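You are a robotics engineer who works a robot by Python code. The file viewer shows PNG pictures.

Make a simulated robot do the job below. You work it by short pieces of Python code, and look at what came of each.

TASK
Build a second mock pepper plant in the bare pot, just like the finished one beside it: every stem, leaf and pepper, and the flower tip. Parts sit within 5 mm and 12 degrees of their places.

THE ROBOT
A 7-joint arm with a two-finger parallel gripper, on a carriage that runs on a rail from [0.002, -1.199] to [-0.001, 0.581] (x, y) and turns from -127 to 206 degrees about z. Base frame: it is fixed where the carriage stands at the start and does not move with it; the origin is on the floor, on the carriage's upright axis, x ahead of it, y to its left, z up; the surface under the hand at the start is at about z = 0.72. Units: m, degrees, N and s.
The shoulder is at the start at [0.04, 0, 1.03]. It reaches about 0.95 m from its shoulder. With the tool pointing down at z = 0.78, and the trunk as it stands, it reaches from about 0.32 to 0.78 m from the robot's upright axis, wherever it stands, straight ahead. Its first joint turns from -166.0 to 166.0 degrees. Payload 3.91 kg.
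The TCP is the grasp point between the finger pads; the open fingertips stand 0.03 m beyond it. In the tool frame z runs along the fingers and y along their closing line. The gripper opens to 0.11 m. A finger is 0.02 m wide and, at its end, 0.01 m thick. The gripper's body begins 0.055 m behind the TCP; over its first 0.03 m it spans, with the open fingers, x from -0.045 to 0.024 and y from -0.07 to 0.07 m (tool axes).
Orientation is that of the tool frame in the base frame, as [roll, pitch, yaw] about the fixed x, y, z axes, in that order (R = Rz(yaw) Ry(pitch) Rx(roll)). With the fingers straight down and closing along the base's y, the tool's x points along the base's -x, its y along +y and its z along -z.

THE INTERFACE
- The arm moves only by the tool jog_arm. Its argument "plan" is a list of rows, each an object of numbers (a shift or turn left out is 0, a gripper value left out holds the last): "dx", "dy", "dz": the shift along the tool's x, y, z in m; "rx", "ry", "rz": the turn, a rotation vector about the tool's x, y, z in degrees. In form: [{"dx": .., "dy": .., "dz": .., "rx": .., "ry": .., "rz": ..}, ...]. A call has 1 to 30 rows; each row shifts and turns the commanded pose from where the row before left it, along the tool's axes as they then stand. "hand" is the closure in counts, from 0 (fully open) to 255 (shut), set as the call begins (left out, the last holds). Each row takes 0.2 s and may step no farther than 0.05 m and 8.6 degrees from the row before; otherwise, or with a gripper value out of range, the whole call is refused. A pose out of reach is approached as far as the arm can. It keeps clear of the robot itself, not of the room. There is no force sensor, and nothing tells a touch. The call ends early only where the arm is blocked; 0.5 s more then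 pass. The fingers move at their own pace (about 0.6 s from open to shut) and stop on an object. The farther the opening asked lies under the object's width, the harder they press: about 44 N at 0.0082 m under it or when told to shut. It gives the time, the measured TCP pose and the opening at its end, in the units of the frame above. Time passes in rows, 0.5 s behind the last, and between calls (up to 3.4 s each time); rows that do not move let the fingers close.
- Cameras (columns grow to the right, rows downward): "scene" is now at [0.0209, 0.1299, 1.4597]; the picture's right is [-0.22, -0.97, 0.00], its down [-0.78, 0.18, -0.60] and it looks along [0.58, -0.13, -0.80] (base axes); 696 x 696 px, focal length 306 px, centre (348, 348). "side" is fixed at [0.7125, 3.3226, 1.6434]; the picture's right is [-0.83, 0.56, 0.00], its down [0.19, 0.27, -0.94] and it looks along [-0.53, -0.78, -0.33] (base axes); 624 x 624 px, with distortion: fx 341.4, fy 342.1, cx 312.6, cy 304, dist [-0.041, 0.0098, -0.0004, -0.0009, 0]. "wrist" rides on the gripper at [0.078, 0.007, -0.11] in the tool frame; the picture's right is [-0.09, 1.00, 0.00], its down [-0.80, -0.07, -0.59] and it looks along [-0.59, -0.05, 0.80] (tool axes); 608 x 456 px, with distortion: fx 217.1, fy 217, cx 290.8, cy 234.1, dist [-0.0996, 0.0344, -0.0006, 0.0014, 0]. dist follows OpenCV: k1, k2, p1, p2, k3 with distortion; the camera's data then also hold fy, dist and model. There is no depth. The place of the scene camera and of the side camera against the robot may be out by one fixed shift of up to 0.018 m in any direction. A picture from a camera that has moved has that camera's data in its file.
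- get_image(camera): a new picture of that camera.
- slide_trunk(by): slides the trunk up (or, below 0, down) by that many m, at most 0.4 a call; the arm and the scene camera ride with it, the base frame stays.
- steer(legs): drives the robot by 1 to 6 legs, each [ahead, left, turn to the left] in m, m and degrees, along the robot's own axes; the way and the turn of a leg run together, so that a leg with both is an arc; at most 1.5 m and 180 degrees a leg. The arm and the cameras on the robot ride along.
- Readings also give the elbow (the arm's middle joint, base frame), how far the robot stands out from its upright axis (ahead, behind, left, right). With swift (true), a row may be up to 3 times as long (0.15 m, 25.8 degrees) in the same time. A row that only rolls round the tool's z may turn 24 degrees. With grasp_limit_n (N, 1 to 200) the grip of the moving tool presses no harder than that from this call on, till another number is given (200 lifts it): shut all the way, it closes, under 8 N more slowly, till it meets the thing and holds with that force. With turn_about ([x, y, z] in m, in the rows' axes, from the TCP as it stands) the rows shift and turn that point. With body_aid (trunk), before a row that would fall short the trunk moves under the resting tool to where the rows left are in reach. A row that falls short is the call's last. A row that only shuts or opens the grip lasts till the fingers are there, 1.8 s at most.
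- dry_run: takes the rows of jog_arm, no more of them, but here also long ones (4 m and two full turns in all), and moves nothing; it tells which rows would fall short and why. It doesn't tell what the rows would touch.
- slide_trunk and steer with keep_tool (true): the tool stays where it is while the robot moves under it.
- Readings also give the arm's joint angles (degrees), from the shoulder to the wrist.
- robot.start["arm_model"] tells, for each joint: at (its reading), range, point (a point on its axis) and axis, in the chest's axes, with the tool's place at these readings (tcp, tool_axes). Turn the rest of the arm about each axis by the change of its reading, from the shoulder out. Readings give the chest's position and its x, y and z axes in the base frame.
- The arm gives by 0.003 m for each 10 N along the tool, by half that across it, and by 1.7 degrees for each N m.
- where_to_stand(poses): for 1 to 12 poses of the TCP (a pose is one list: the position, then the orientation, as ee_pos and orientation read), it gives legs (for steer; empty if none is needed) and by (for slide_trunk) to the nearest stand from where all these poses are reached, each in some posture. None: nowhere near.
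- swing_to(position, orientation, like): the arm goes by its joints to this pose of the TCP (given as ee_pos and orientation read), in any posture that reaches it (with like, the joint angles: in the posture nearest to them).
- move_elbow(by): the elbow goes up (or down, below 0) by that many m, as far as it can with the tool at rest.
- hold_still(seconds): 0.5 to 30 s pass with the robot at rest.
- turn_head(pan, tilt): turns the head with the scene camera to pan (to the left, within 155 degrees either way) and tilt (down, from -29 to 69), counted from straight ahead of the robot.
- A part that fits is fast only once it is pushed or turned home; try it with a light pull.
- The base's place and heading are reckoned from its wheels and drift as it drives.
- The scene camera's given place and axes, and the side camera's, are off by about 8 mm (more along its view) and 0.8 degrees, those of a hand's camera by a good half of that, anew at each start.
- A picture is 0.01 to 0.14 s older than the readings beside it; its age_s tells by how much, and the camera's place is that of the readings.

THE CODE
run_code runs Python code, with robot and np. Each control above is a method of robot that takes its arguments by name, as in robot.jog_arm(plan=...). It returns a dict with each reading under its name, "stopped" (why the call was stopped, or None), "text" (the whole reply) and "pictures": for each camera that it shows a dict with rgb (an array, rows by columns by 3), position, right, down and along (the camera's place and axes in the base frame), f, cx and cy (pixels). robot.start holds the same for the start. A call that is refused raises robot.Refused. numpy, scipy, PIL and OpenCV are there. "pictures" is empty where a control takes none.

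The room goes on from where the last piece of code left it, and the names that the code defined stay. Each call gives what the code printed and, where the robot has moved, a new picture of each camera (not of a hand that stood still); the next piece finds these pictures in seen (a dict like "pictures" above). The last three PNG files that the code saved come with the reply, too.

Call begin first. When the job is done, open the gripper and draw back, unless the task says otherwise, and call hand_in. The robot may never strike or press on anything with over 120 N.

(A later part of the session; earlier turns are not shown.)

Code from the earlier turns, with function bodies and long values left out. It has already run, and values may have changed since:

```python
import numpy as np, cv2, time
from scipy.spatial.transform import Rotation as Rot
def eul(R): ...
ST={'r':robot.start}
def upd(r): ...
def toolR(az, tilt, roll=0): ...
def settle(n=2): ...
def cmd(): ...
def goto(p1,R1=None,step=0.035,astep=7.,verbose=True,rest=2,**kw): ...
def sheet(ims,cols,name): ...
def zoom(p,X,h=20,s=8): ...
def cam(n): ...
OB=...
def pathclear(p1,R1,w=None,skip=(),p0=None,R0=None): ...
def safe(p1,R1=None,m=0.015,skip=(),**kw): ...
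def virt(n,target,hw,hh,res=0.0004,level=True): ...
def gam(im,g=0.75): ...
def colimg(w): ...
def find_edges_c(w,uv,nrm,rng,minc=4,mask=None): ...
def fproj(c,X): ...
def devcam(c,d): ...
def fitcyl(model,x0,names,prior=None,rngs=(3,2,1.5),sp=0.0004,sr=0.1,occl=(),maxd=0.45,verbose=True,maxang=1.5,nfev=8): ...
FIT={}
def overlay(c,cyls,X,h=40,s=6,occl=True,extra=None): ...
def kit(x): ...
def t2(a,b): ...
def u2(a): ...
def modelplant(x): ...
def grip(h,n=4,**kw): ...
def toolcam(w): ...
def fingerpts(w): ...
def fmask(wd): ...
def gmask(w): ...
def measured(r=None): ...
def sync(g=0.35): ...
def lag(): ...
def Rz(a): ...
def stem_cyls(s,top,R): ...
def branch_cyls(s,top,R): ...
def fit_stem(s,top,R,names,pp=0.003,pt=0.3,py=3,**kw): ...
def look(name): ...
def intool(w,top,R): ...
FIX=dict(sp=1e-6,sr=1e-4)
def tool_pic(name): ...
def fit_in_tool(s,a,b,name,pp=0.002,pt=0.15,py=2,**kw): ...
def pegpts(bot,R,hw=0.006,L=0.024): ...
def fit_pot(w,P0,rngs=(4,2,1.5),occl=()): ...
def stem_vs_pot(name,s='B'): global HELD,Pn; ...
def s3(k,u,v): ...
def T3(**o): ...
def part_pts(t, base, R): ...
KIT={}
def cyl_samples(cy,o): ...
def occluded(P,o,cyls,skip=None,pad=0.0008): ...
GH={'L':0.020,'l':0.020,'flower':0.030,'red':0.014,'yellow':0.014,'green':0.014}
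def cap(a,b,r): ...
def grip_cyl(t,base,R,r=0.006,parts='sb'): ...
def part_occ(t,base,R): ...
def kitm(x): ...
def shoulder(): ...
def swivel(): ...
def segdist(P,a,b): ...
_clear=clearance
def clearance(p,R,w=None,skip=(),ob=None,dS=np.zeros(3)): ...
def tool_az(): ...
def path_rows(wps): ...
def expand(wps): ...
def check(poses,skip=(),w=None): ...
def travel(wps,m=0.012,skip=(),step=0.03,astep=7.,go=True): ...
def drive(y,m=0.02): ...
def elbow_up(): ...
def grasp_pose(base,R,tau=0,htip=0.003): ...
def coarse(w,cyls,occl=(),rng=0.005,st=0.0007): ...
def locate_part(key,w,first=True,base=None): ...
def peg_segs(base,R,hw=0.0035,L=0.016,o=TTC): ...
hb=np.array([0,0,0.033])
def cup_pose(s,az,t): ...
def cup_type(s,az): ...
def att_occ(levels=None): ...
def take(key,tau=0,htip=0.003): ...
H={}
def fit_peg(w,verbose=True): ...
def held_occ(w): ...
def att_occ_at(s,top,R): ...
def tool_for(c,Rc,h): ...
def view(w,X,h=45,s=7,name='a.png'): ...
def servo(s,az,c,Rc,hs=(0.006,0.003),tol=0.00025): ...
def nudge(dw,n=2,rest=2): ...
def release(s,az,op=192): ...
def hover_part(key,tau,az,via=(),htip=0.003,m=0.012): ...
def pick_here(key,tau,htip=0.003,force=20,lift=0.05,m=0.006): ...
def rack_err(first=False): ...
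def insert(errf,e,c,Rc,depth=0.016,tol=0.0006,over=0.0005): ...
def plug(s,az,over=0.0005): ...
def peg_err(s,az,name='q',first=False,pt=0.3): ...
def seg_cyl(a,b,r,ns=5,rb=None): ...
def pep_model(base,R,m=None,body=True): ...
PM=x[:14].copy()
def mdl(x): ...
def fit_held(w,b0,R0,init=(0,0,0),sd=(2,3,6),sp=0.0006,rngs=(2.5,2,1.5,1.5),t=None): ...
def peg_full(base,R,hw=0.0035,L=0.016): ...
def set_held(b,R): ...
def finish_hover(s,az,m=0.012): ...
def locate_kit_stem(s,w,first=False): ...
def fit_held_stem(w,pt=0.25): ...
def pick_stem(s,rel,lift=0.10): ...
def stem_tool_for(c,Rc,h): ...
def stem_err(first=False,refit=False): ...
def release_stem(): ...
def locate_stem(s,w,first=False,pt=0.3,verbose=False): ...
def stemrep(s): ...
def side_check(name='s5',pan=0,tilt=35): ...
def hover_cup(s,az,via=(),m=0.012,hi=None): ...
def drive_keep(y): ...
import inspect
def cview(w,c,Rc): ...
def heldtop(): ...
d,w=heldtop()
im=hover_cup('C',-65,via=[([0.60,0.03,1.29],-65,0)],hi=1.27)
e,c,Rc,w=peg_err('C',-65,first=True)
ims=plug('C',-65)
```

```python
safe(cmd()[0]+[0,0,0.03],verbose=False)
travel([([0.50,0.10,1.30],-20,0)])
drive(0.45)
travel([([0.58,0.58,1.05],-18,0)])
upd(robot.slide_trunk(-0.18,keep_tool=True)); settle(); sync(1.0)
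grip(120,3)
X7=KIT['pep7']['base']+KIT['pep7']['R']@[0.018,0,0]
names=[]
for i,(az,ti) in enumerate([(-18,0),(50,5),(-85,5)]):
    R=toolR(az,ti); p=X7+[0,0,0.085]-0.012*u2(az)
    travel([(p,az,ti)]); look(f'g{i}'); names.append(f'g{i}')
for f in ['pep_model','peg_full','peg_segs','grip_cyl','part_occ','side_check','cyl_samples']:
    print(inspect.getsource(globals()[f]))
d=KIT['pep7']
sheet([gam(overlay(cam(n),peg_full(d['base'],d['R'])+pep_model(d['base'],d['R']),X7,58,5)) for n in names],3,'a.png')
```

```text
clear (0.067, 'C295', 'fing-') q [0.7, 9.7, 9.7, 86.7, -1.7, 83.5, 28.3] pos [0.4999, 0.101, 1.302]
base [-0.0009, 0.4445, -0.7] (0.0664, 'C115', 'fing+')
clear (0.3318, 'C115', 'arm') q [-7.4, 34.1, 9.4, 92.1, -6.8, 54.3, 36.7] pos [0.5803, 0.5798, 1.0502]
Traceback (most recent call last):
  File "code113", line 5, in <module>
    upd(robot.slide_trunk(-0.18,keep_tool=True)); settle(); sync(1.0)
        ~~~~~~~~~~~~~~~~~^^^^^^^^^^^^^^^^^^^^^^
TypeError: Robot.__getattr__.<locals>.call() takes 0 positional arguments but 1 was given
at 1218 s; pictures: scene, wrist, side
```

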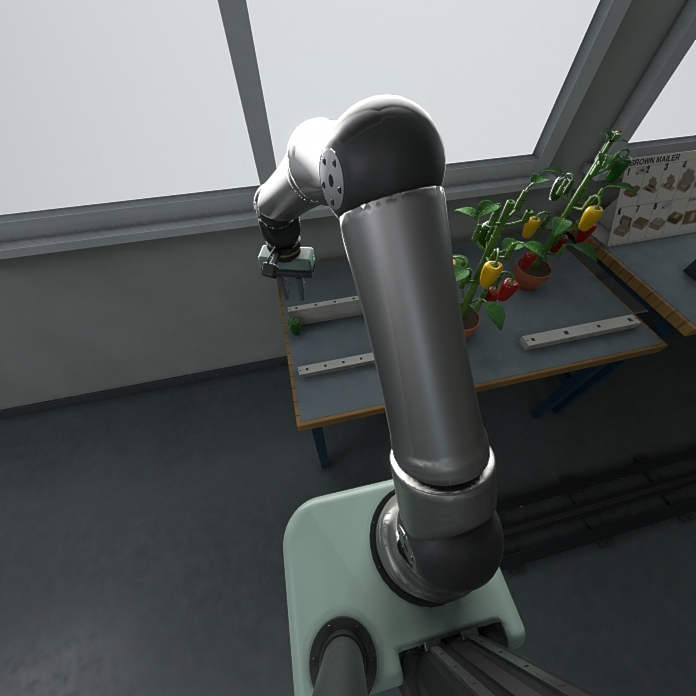

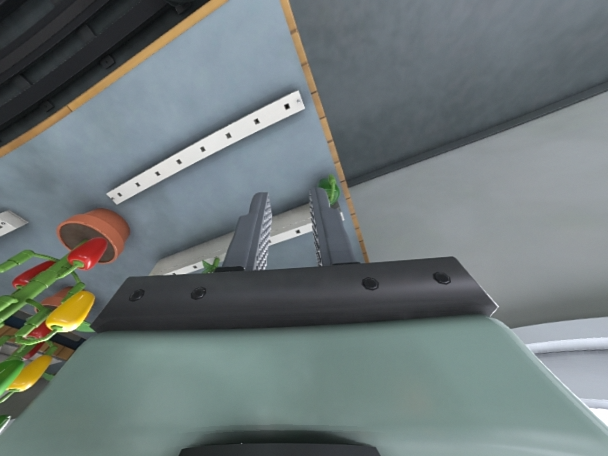

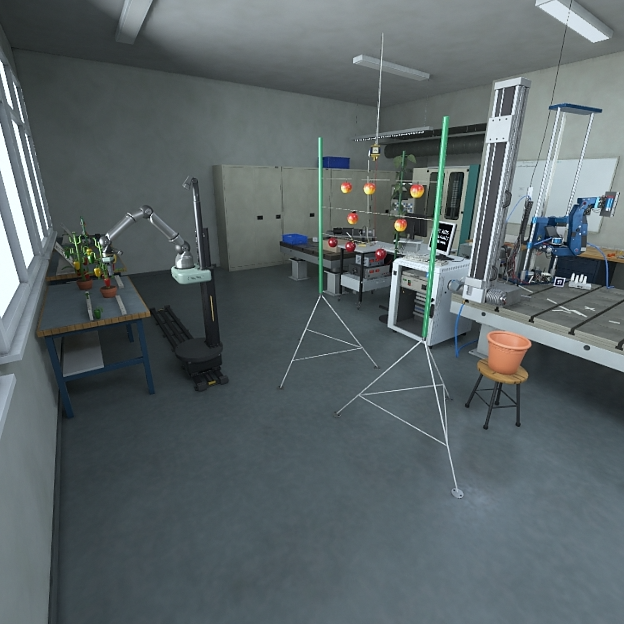

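```python
grip(120,3)
X7=KIT['pep7']['base']+KIT['pep7']['R']@[0.018,0,0]
names=[]
for i,(az,ti) in enumerate([(50,5),(-85,5),(-18,0)]):
    R=toolR(az,ti); p=X7+[0,0,0.085]-0.0*u2(az)
    travel([(p,az,ti)]); look(f'g{i}'); names.append(f'g{i}')
d=KIT['pep7']
sheet([gam(overlay(cam(n),peg_full(d['base'],d['R'])+pep_model(d['base'],d['R']),X7,48,6)) for n in names],3,'a.png')
```

```text
clear (0.0312, 'pep7', 'fing+') q [-1.7, 67.1, 22.7, 63.0, -23.1, 50.1, -25.9] pos [0.7012, 0.6079, 0.8698]
clear (0.0309, 'pep7', 'fing+') q [-20.2, 68.2, -10.0, 57.2, 5.3, 55.8, 97.7] pos [0.7013, 0.6075, 0.8711]
clear (0.0317, 'pep7', 'fing+') q [-11.2, 67.7, 6.0, 57.7, -6.9, 54.9, 34.7] pos [0.7017, 0.6071, 0.8713]
at 1230 s; pictures: scene, wrist, side, a.png
```

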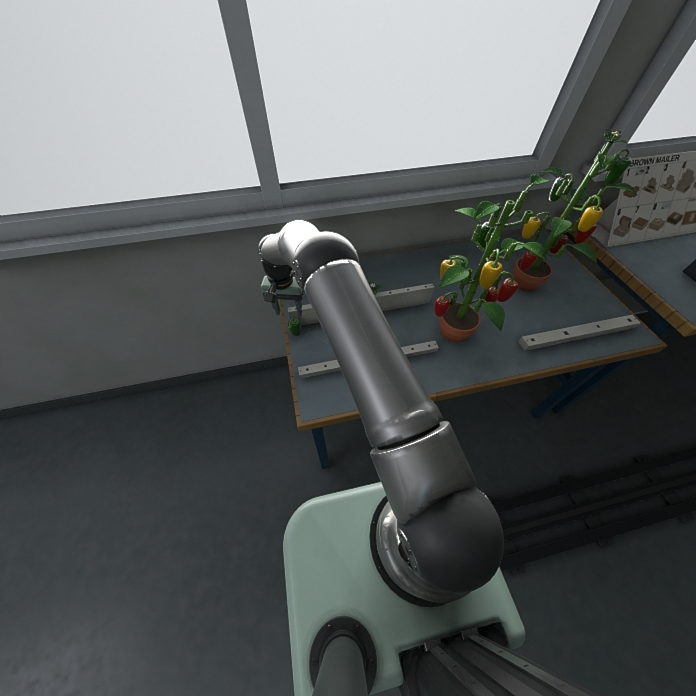

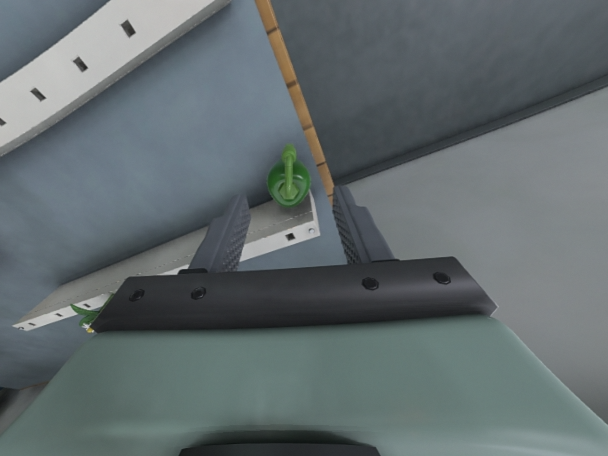

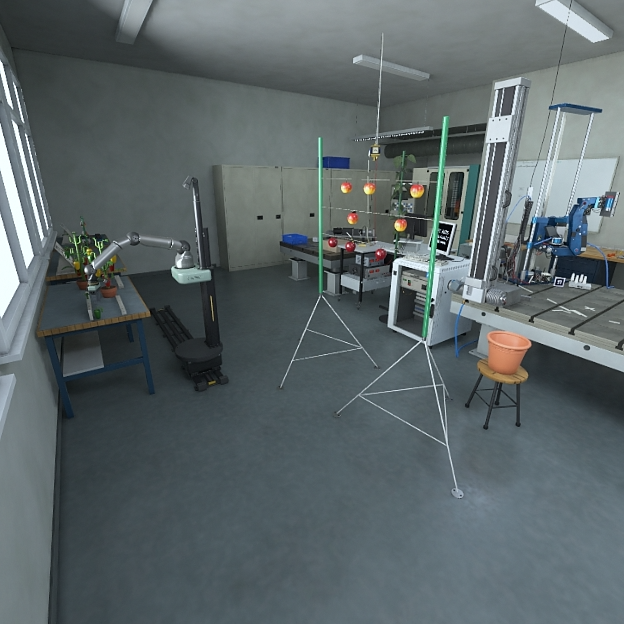

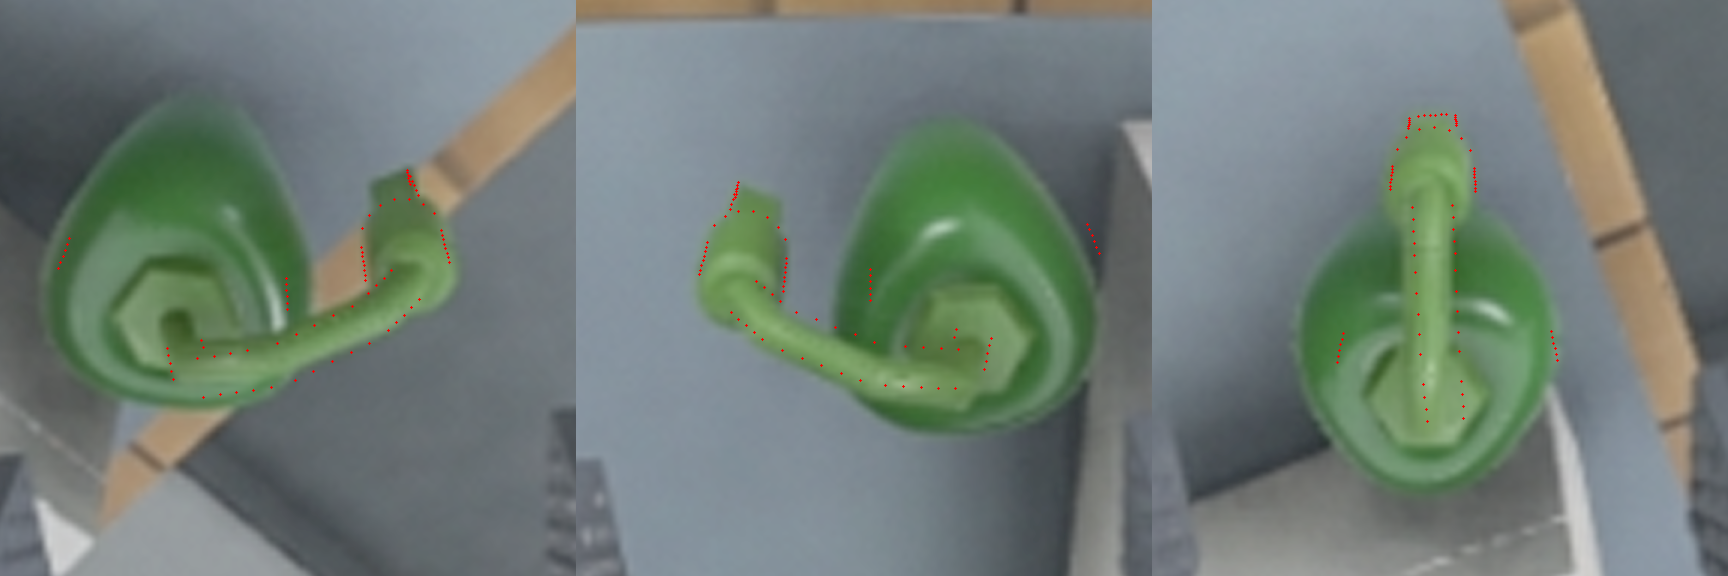

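```python
d=KIT['pep7']; b0=d['base']+[0.0003,-0.0003,0]; R0=Rz(-24)
def mk7(x): return b0+x[:3],Rot.from_rotvec(x[3:]*10).as_matrix()@R0
def m7(x):
    b,R=mk7(x); return pep_model(b,R,body=False)
x=fitcyl(m7,np.zeros(6),names,prior=np.r_[0.002,0.002,0.002,np.radians([2,2,4])/10],rngs=(2.5,2,1.5,1.5))
b7,R7=mk7(x); print(b7,eul(R7),FIT['sd'][:3]*1e3,np.degrees(FIT['sd'][3:]*10),FIT['dev'])
def box(b,R,hw=0.0035,L=0.016):
    return np.array([b+R@[sx*hw,sy*hw,-z] for sx in (-1,1) for sy in (-1,1) for z in np.linspace(0,L,6)])
def ring(b,R,x0,z,r,n=24): return np.array([b+R@[x0+r*np.cos(a),r*np.sin(a),z] for a in np.linspace(0,2*np.pi,n,endpoint=False)])
print(PM,GH)
sheet([gam(overlay(FIT['cams'][n],pep_model(b7,R7,body=False),X7,42,7,extra=np.r_[box(b7,R7),ring(b7,R7,0.0365,-0.012,0.021),ring(b7,R7,0.0365,-0.066,0.005)])) for n in names],3,'a.png')
```

```text
fit n 144 med px 0.239
[0.6838 0.6143 0.7869] [  0.596   -1.4293 -23.803 ] [0.3279 0.3283 0.5908] [0.4595 0.6317 0.3162] [[ 0.0001  0.0001  0.      0.0006 -0.0004 -0.0002]
 [-0.0003 -0.0002 -0.0001 -0.0004  0.0011 -0.0006]
 [ 0.0002  0.0001  0.     -0.     -0.0008  0.0005]]
[0.006  0.0214 0.0198 0.0232 0.033  0.016  0.0354 0.002  0.0027 0.0386 0.0186 0.0183 0.0147 0.012 ] {'L': 0.02, 'l': 0.02, 'flower': 0.03, 'red': 0.014, 'yellow': 0.014, 'green': 0.014}
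at 1230 s; pictures: a.png
```

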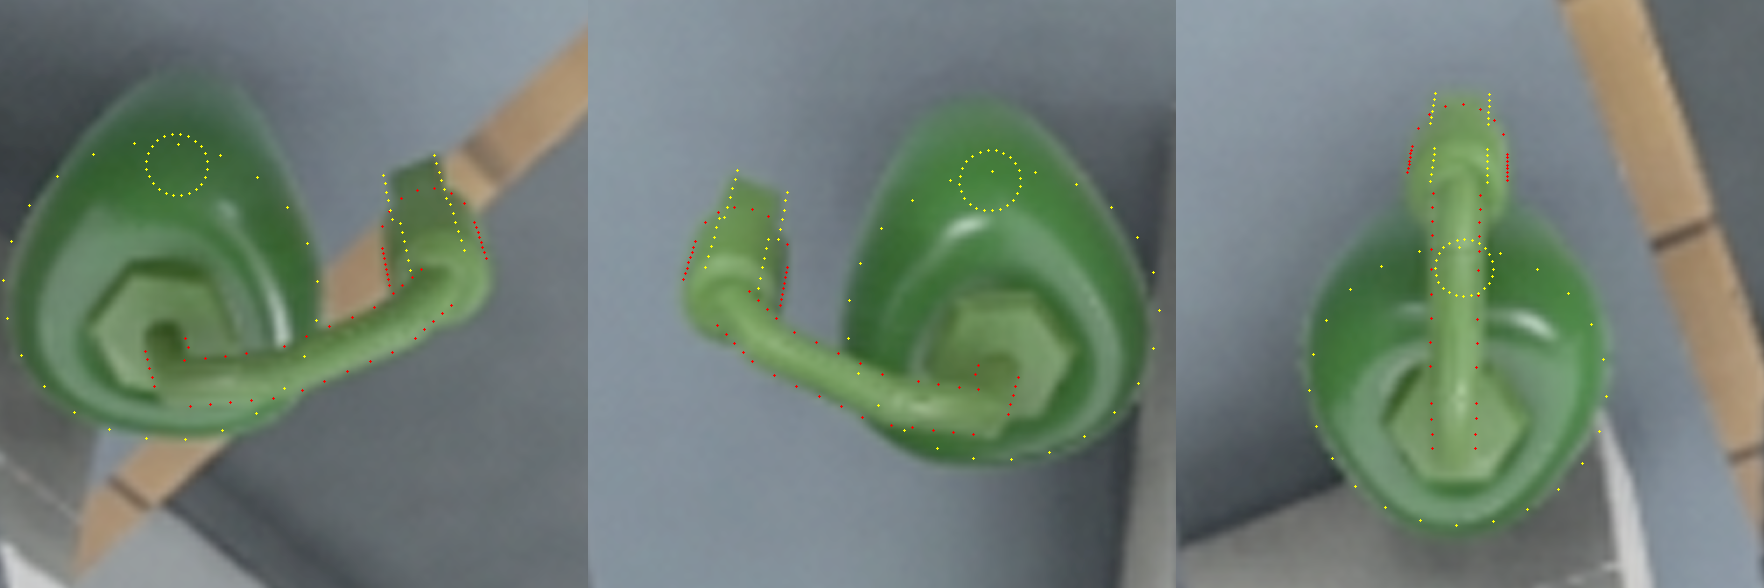

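```python
R7=Rz(-23.8); b7=np.array([0.6838,0.6143,0.7872]); KIT['pep7'].update(base=b7.copy(),R=R7); OB['pep7']=part_pts('green',b7,R7)
def loc7(w,b,R,sz=0.0004):
    def m(x):
        RR=Rz(np.degrees(x[3]*10))@R; o=pep_model(b+x[:3],RR,body=False); o[-1]['parts']='s'; return peg_full(b+x[:3],RR)+o
    x=fitcyl(m,np.zeros(4),[w],prior=[0.002,0.002,sz,np.radians(2)/10],rngs=(2.5,2,1.5,1.5),verbose=False,**FIX)
    print(' loc',(x[:3]*1e3).round(2),np.degrees(x[3]*10).round(1),[len(m[1]) for m in FIT['MM'][0]])
    return b+x[:3],Rz(np.degrees(x[3]*10))@R
grip(186,3)
pg,Rg=grasp_pose(b7,R7,5,0.0024); print(pg,eul(Rg),pathclear(pg+[0,0,0.05],Rg))
safe(pg+[0,0,0.05],Rg,m=0.008,step=0.01)
w=look('p1'); b,R=loc7(w,b7,R7); im0=gam(overlay(FIT['cams']['p1'],FIT['cyls'],b+R@[0.01,0,0.005],35,8))
pg,Rg=grasp_pose(b,R,5,0.0024); print(pathclear(pg,Rg),pathclear(pg,Rg,skip=('pep7',)))
goto(pg+[0,0,0.025],Rg,step=0.006,verbose=False,rest=3)
w=look('p2'); b,R=loc7(w,np.r_[b[:2],b7[2]],R); pg,Rg=grasp_pose(b,R,5,0.0024); print('to go',(pg-cmd()[0])*1e3)
sheet([im0,gam(overlay(FIT['cams']['p2'],FIT['cyls'],b+R@[0.01,0,0.005],35,8))],2,'a.png')
```

```text
[0.6862 0.6132 0.8195] [180.   -5.  156.2] (0.0249, 'pep7', 'fing-')
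t 1232.7 pos [0.6855, 0.6145, 0.8697] ori [-179.9, -4.8, 156.3] w 0.0296 q [-10.9, 67.9, 6.6, 57.6, -3.9, 58.7, 38.7] base [-0.0009, 0.4445, -0.7] chestz 1.1421 stopped None
 loc [-0.15  0.1  -0.01] 3.3 [6, 6, 6, 8, 9, 4, 16]
(0.0087, 'pep7', 'fing-') (0.0481, 'prack', 'fb+')
 loc [-0.08 -0.21  0.06] -0.2 [6, 6, 6, 6, 5, 4, 15]
to go [ -0.4203  -0.784  -24.4342]
at 1234 s; pictures: scene, wrist, side, a.png
```

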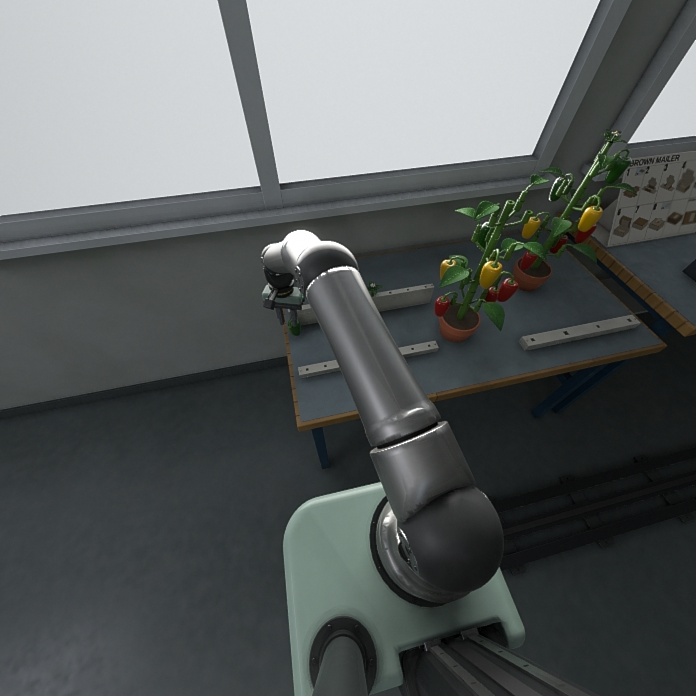

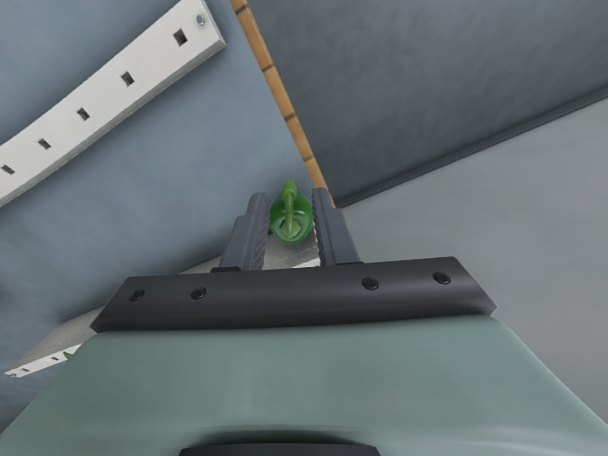

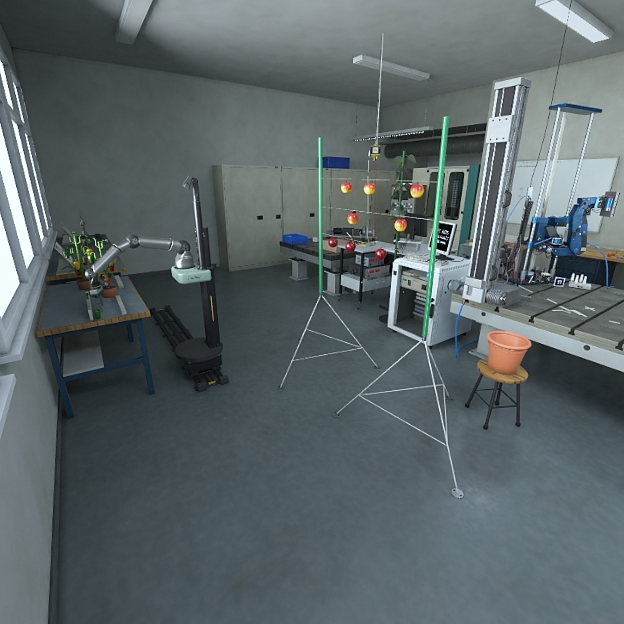

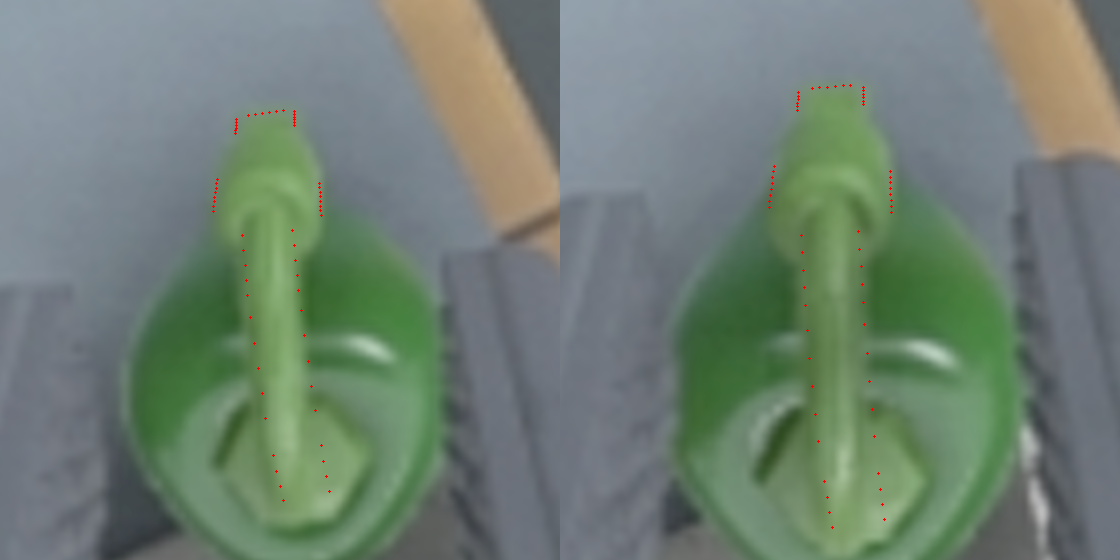

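```python
def loc7(w,b,R,sz=0.0003):
    m=lambda x: peg_full(b+x,R)+[grip_cyl('green',b+x,R,0.0058,parts='s')]
    x=fitcyl(m,np.zeros(3),[w],prior=[0.002,0.002,sz],rngs=(2,1.5,1.5),verbose=False,**FIX)
    print(' loc',(x[:3]*1e3).round(2),[len(m[1]) for m in FIT['MM'][0]]); return b+x
R7=Rz(-24.0); b=np.r_[b[:2],b7[2]]
pg,Rg=grasp_pose(b,R7,5,0.0024); goto(pg+[0,0,0.024],Rg,verbose=False,rest=1); goto(pg+[0,0,0.002],Rg,step=0.005,verbose=False,rest=3)
for i in range(4):
    w=look('p2'); b=loc7(w,np.r_[b[:2],b7[2]],R7); pg,Rg=grasp_pose(b,R7,5,0.0024); e=pg-cmd()[0]; print(' to go',(e@R7*1e3).round(2))
    if i and np.abs(e).max()<0.0006 and abs((e@R7)[1])<0.0004: break
    nudge(e)
sheet([gam(overlay(FIT['cams']['p2'],FIT['cyls']+pep_model(b,R7,body=False),b+R7@[0.01,0,0.012],45,9))],1,'a.png')
```

```text
loc [ 0.54 -0.13  0.05] [6, 6, 6, 13]
 to go [ 0.42  0.8  -2.08]
 loc [ 0.34 -0.03  0.01] [6, 6, 6, 12]
 to go [ 0.73 -0.08 -0.31]
 loc [0.1  0.32 0.01] [6, 6, 6, 12]
 to go [-0.06  0.82  0.46]
 loc [-0.53 -0.65 -0.01] [6, 6, 6, 15]
 to go [ 0.32 -1.05  0.34]
at 1240 s; pictures: scene, wrist, side, a.png
```

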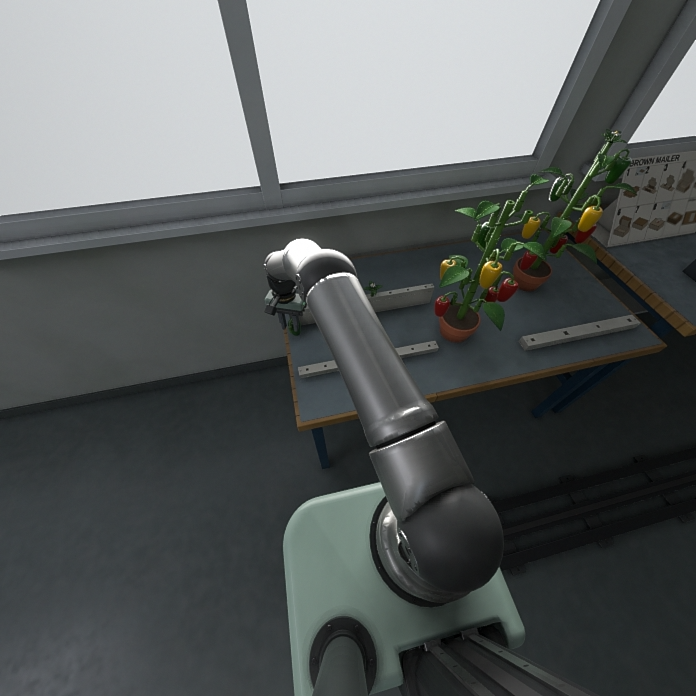

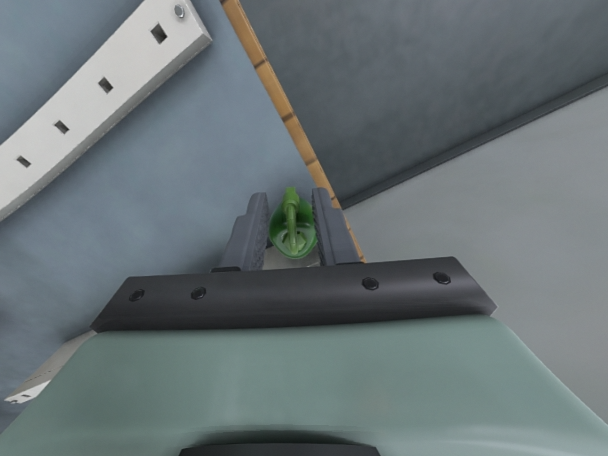

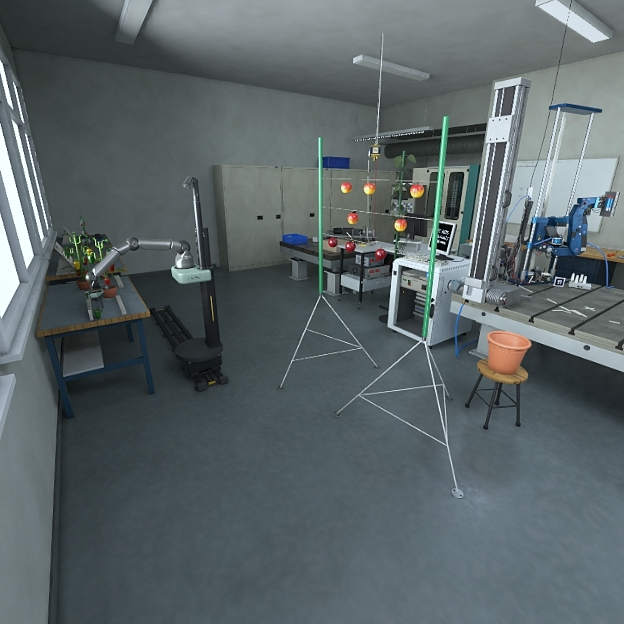

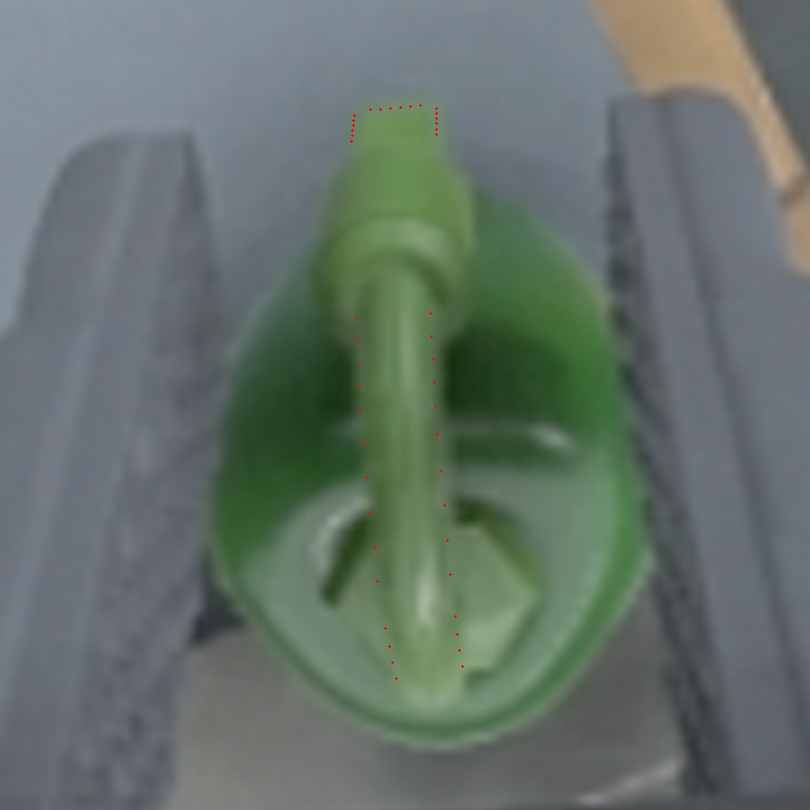

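```python
for i in range(5):
    w=look('p2'); b=loc7(w,np.r_[b[:2],b7[2]],R7); pg,Rg=grasp_pose(b,R7,5,0.0024); e=pg-cmd()[0]; print(' to go',(e@R7*1e3).round(2))
    if np.abs(e).max()<0.0007 and abs((e@R7)[1])<0.00045: break
    nudge(e*0.9)
else: raise RuntimeError('not centred')
hb=intool(w,b,R7)[0]
print(grip(214,4,grasp_limit_n=6)); print(grip(255,8,grasp_limit_n=6)); w1=look('p3')
print(grip(255,5,grasp_limit_n=25)); w2=look('p3b')
sheet([gam(zoom(toolcam(k),hb+[-0.008,0,-0.012],45,6)) for k in (w,w1,w2)],3,'a.png')
```

```text
loc [ 0.04  0.41 -0.01] [6, 6, 6, 15]
 to go [-0.96  0.46  0.17]
 loc [ 0.05 -0.32  0.06] [6, 6, 6, 15]
 to go [ 0.35 -0.25 -0.86]
 loc [0.2  0.43 0.06] [6, 6, 6, 13]
 to go [0.02 0.93 0.06]
 loc [-0.33  0.03 -0.03] [6, 6, 6, 15]
 to go [-0.33 -0.52  0.1 ]
 loc [-0.11  0.1  -0.04] [6, 6, 6, 15]
 to go [-0.46 -0.57  0.09]
Traceback (most recent call last):
  File "code118", line 5, in <module>
    else: raise RuntimeError('not centred')
          ^^^^^^^^^^^^^^^^^^^^^^^^^^^^^^^^^
RuntimeError: not centred
at 1245 s; pictures: scene, wrist, side
```

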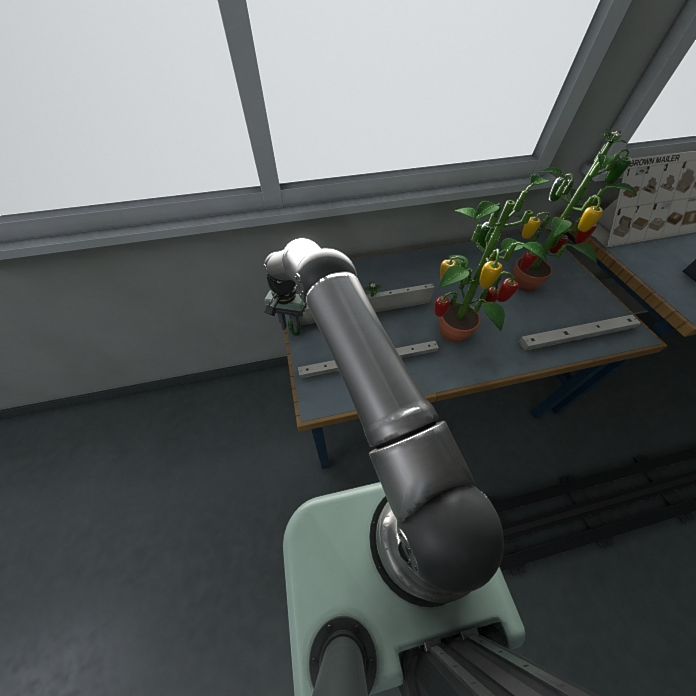

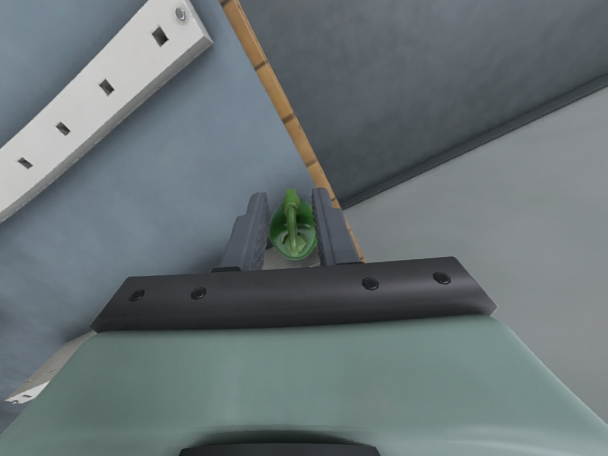

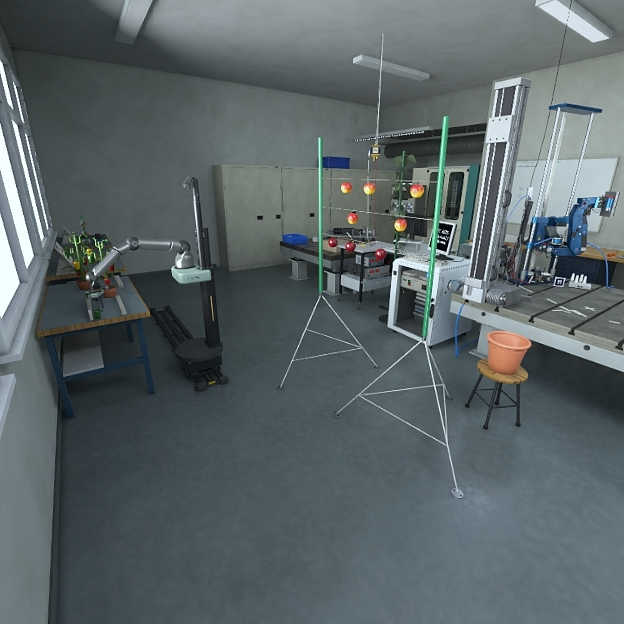

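```python
for i in range(6):
    w=look('p2'); b=loc7(w,np.r_[b[:2],b7[2]],R7); pg,Rg=grasp_pose(b,R7,5,0.0024); e=pg-cmd()[0]; print(' to go',(e@R7*1e3).round(2))
    if np.abs(e@R7).max()<0.0008 and abs((e@R7)[1])<0.00065: break
    nudge(e*0.9)
else: raise RuntimeError('not centred')
hb=intool(w,b,R7)[0]
print(grip(214,4,grasp_limit_n=6)); print(grip(255,8,grasp_limit_n=6)); w1=look('p3')
print(grip(255,5,grasp_limit_n=25)); w2=look('p3b')
sheet([gam(zoom(toolcam(k),hb+[-0.008,0,-0.012],45,6)) for k in (w,w1,w2)],3,'a.png')
```

```text
loc [0.29 0.69 0.03] [6, 6, 6, 13]
 to go [0.04 0.98 0.29]
 loc [ 0.18 -0.75 -0.05] [6, 6, 6, 14]
 to go [ 0.66 -0.43 -0.16]
0.0185
0.0113
0.0106
at 1251 s; pictures: scene, wrist, side, a.png
```

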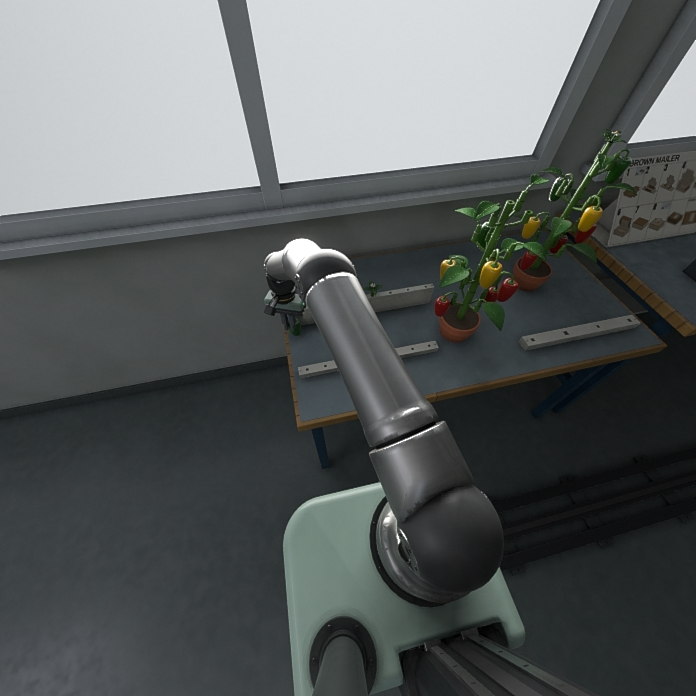

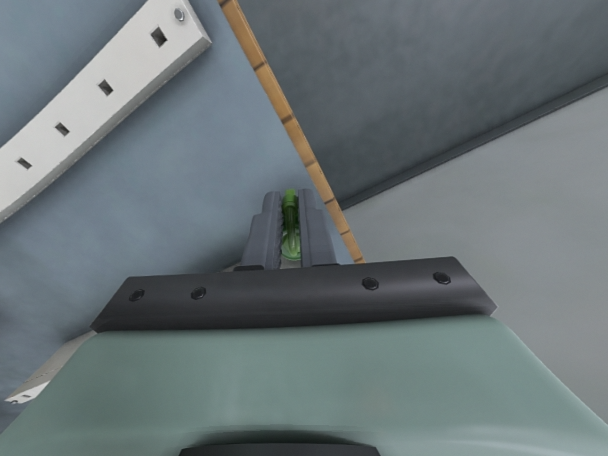

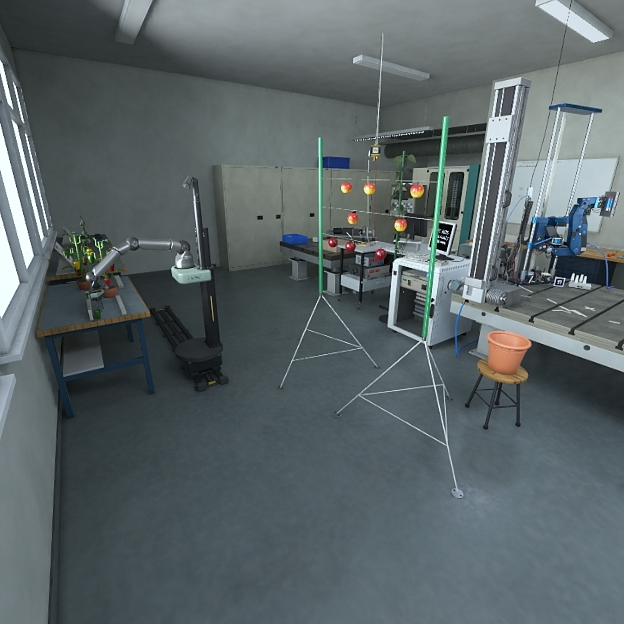

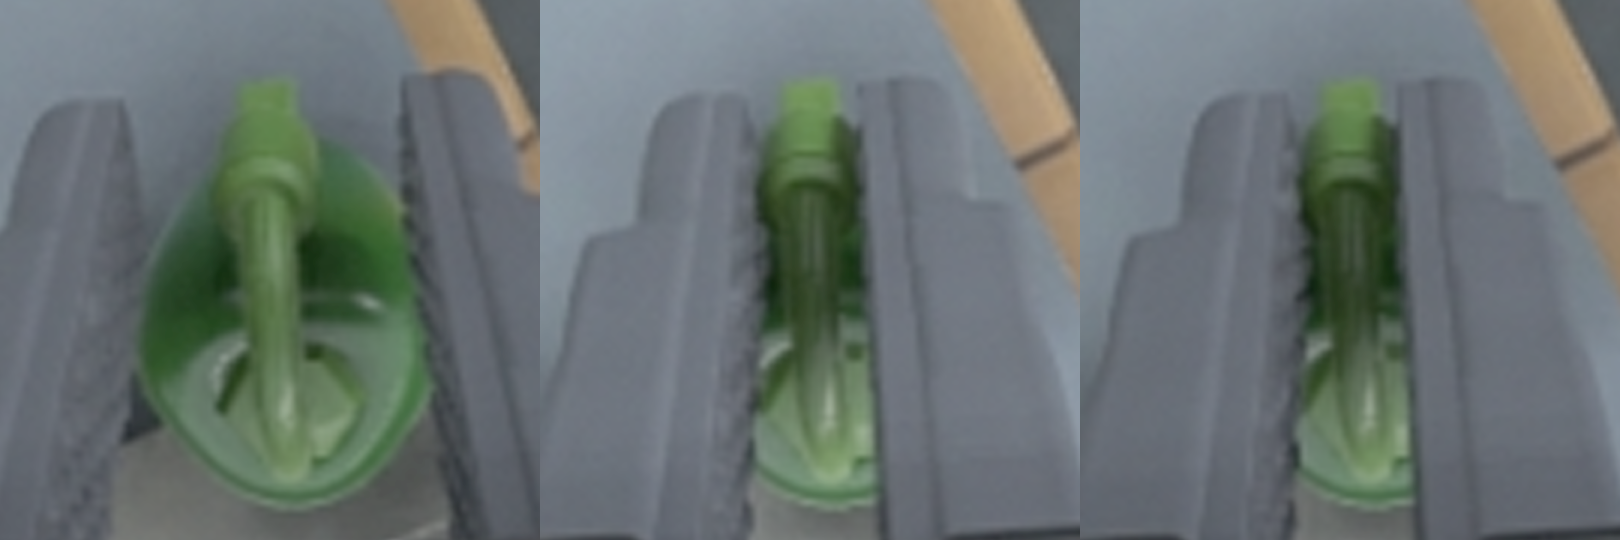

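```python
goto(cmd()[0]+[0,0,0.012],step=0.002,verbose=False); w3=look('p3c')
take('pep7',5,0.0024); H['base']=hb*[1,0,1]; set_held(H['base'],H['R']); H['base']=fit_peg(w3)
b_,R_=fit_held(w3,H['base'],H['R'])
goto(cmd()[0]+[0,0,0.09],step=0.01,verbose=False); w4=look('p4'); b1=fit_peg(w4); b_,R_=fit_held(w4,H['base'],H['R'])
print(H, ST['r']['gripper_width'])
sheet([gam(overlay(toolcam(k),peg_full(H['base'],H['R'])+pep_model(H['base'],H['R'],body=False),hb+[-0.008,0,-0.012],45,6)) for k in (w2,w3,w4)],3,'a.png')
```

```text
peg [ 0.06 -0.12] [6, 6, 6]
 held: shift [ 0.45 -0.5   0.15] rpy [ 2.1 -1.3  2.5] sd [0.3 0.7 0.5] n [6, 6, 6, 5, 7, 6, 6]
 peg [-0.17 -0.06] [6, 6, 6]
 held: shift [ 0.19 -0.02  0.3 ] rpy [-0.4 -0.3 -1.8] sd [0.4 0.7 0.6] n [6, 6, 6, 4, 8, 6, 6]
{'t': 'green', 'key': 'pep7', 'base': array([-0.0009, -0.0001,  0.0325]), 'R': array([[-0.9962,  0.    ,  0.0872],
       [ 0.    ,  1.    ,  0.    ],
       [-0.0872,  0.    , -0.9962]]), 'tau': 5} 0.0106
at 1255 s; pictures: scene, wrist, side, a.png
```

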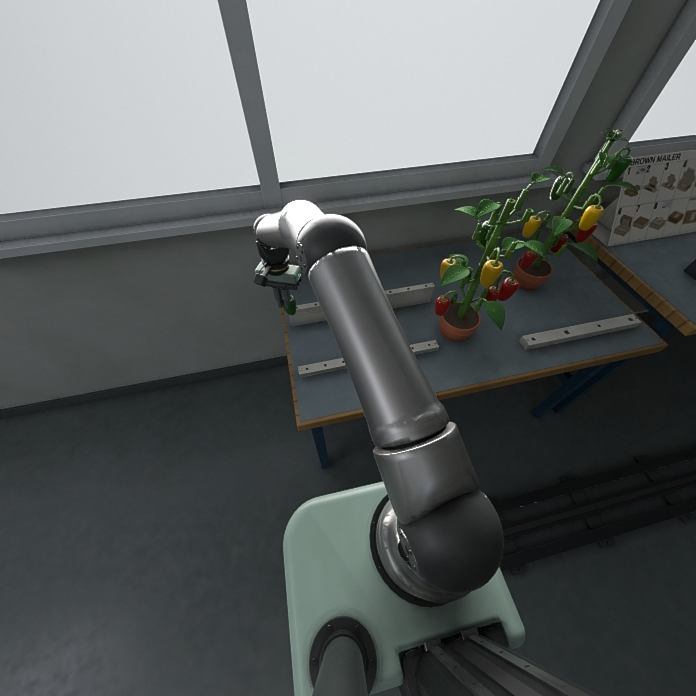

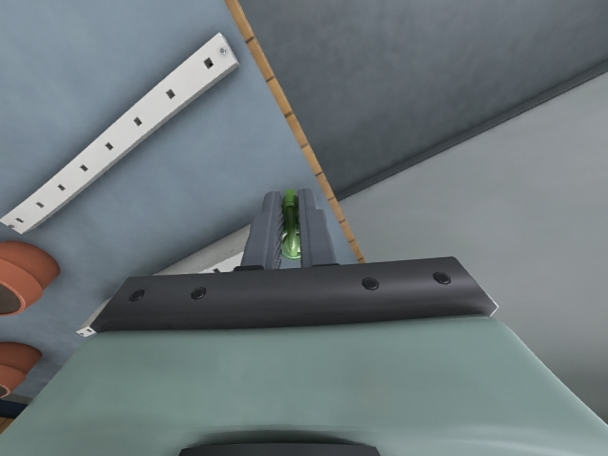

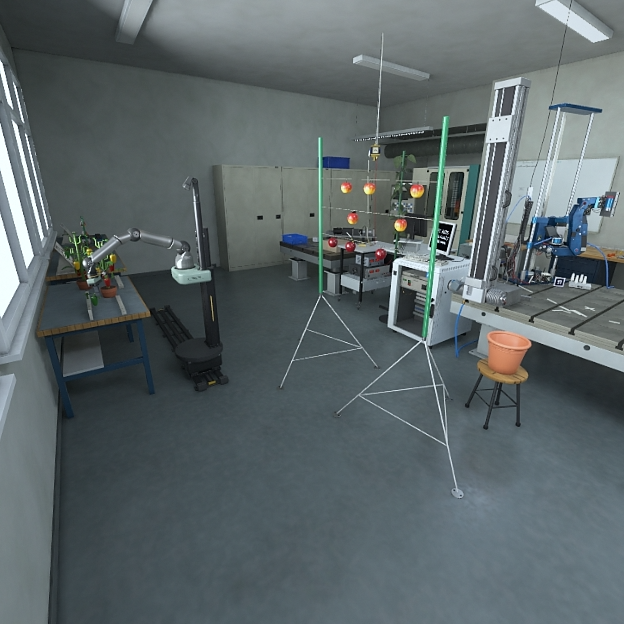

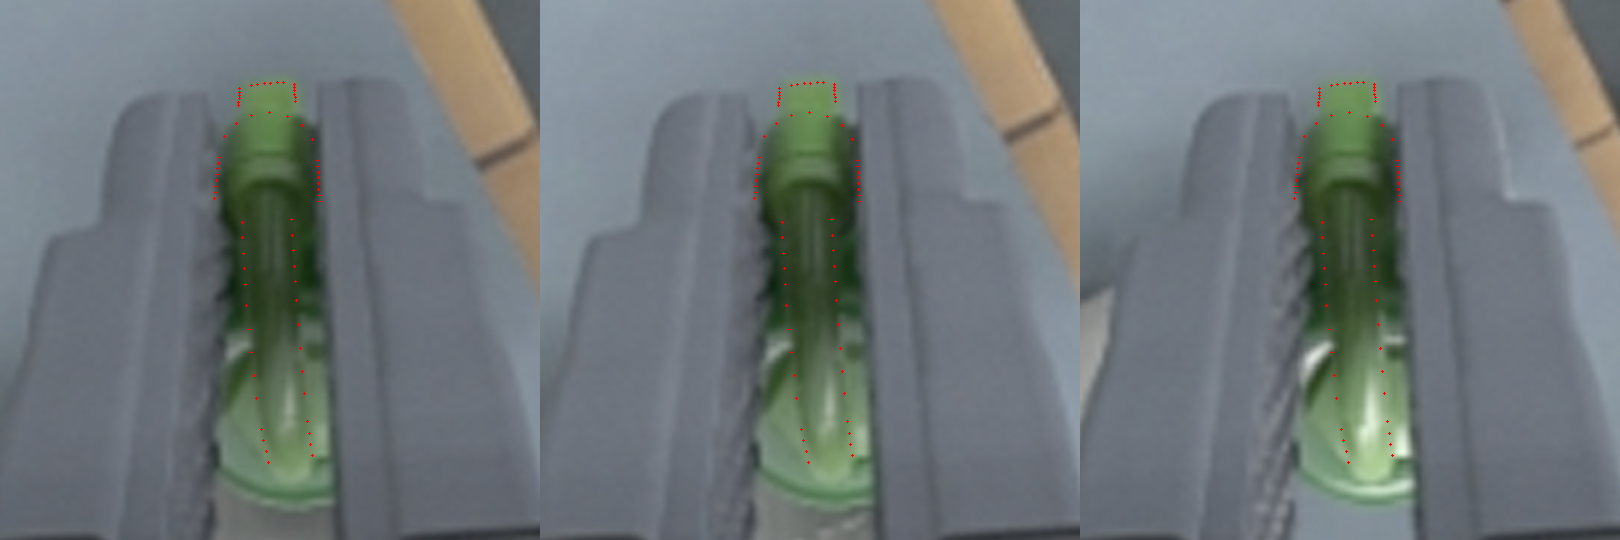

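```python
c,Rc=cup_pose('C',-110,'green'); pt_,Rt_=tool_for(c,Rc,-0.016)
for wd in (0.011,0.019,0.022,0.027): print(wd,clearance(pt_,Rt_,w=wd,ob={k:OB[k] for k in ('C295','A205')}), _clear(pt_,Rt_,wd,(),{'C295':OB['C295']}))
travel([([0.62,0.52,1.00],-30,-5),([0.52,0.36,1.18],-70,-5),([0.47,0.26,1.30],-100,-5)],step=0.015,astep=3)
w=look('h0'); fit_peg(w)
drive_keep(0.10)
w=look('h0'); fit_peg(w); b_,R_=fit_held(w,H['base'],H['R'])
sheet([gam(overlay(toolcam(w),peg_full(H['base'],H['R'])+pep_model(H['base'],H['R'],body=False),hb+[-0.008,0,-0.012],45,6))],1,'a.png')
```

```text
0.011 (0.008, 'C295', 'fb+') (0.008, 'C295', 'fb+')
0.019 (0.005, 'C295', 'fb+') (0.005, 'C295', 'fb+')
0.022 (0.0038, 'C295', 'fb+') (0.0038, 'C295', 'fb+')
0.027 (0.0016, 'C295', 'fb+') (0.0016, 'C295', 'fb+')
clear (0.0357, 'prack', 'held') q [15.5, 12.0, -12.1, 83.9, 7.4, 85.8, 71.5] pos [0.4705, 0.2584, 1.2993]
 peg [-1.3 -0.3] [6, 1, 6]
base [-0.0015, 0.0983, -0.7] None (0.0712, 'C115', 'held')
 peg [-1.33 -0.28] [6, 6]
 held: shift [ 0.62 -0.17  0.33] rpy [0.2 1.5 2.2] sd [0.4 0.7 0.4] n [6, 6, 7, 9, 6, 5]
at 1272 s; pictures: scene, wrist, side, a.png
```

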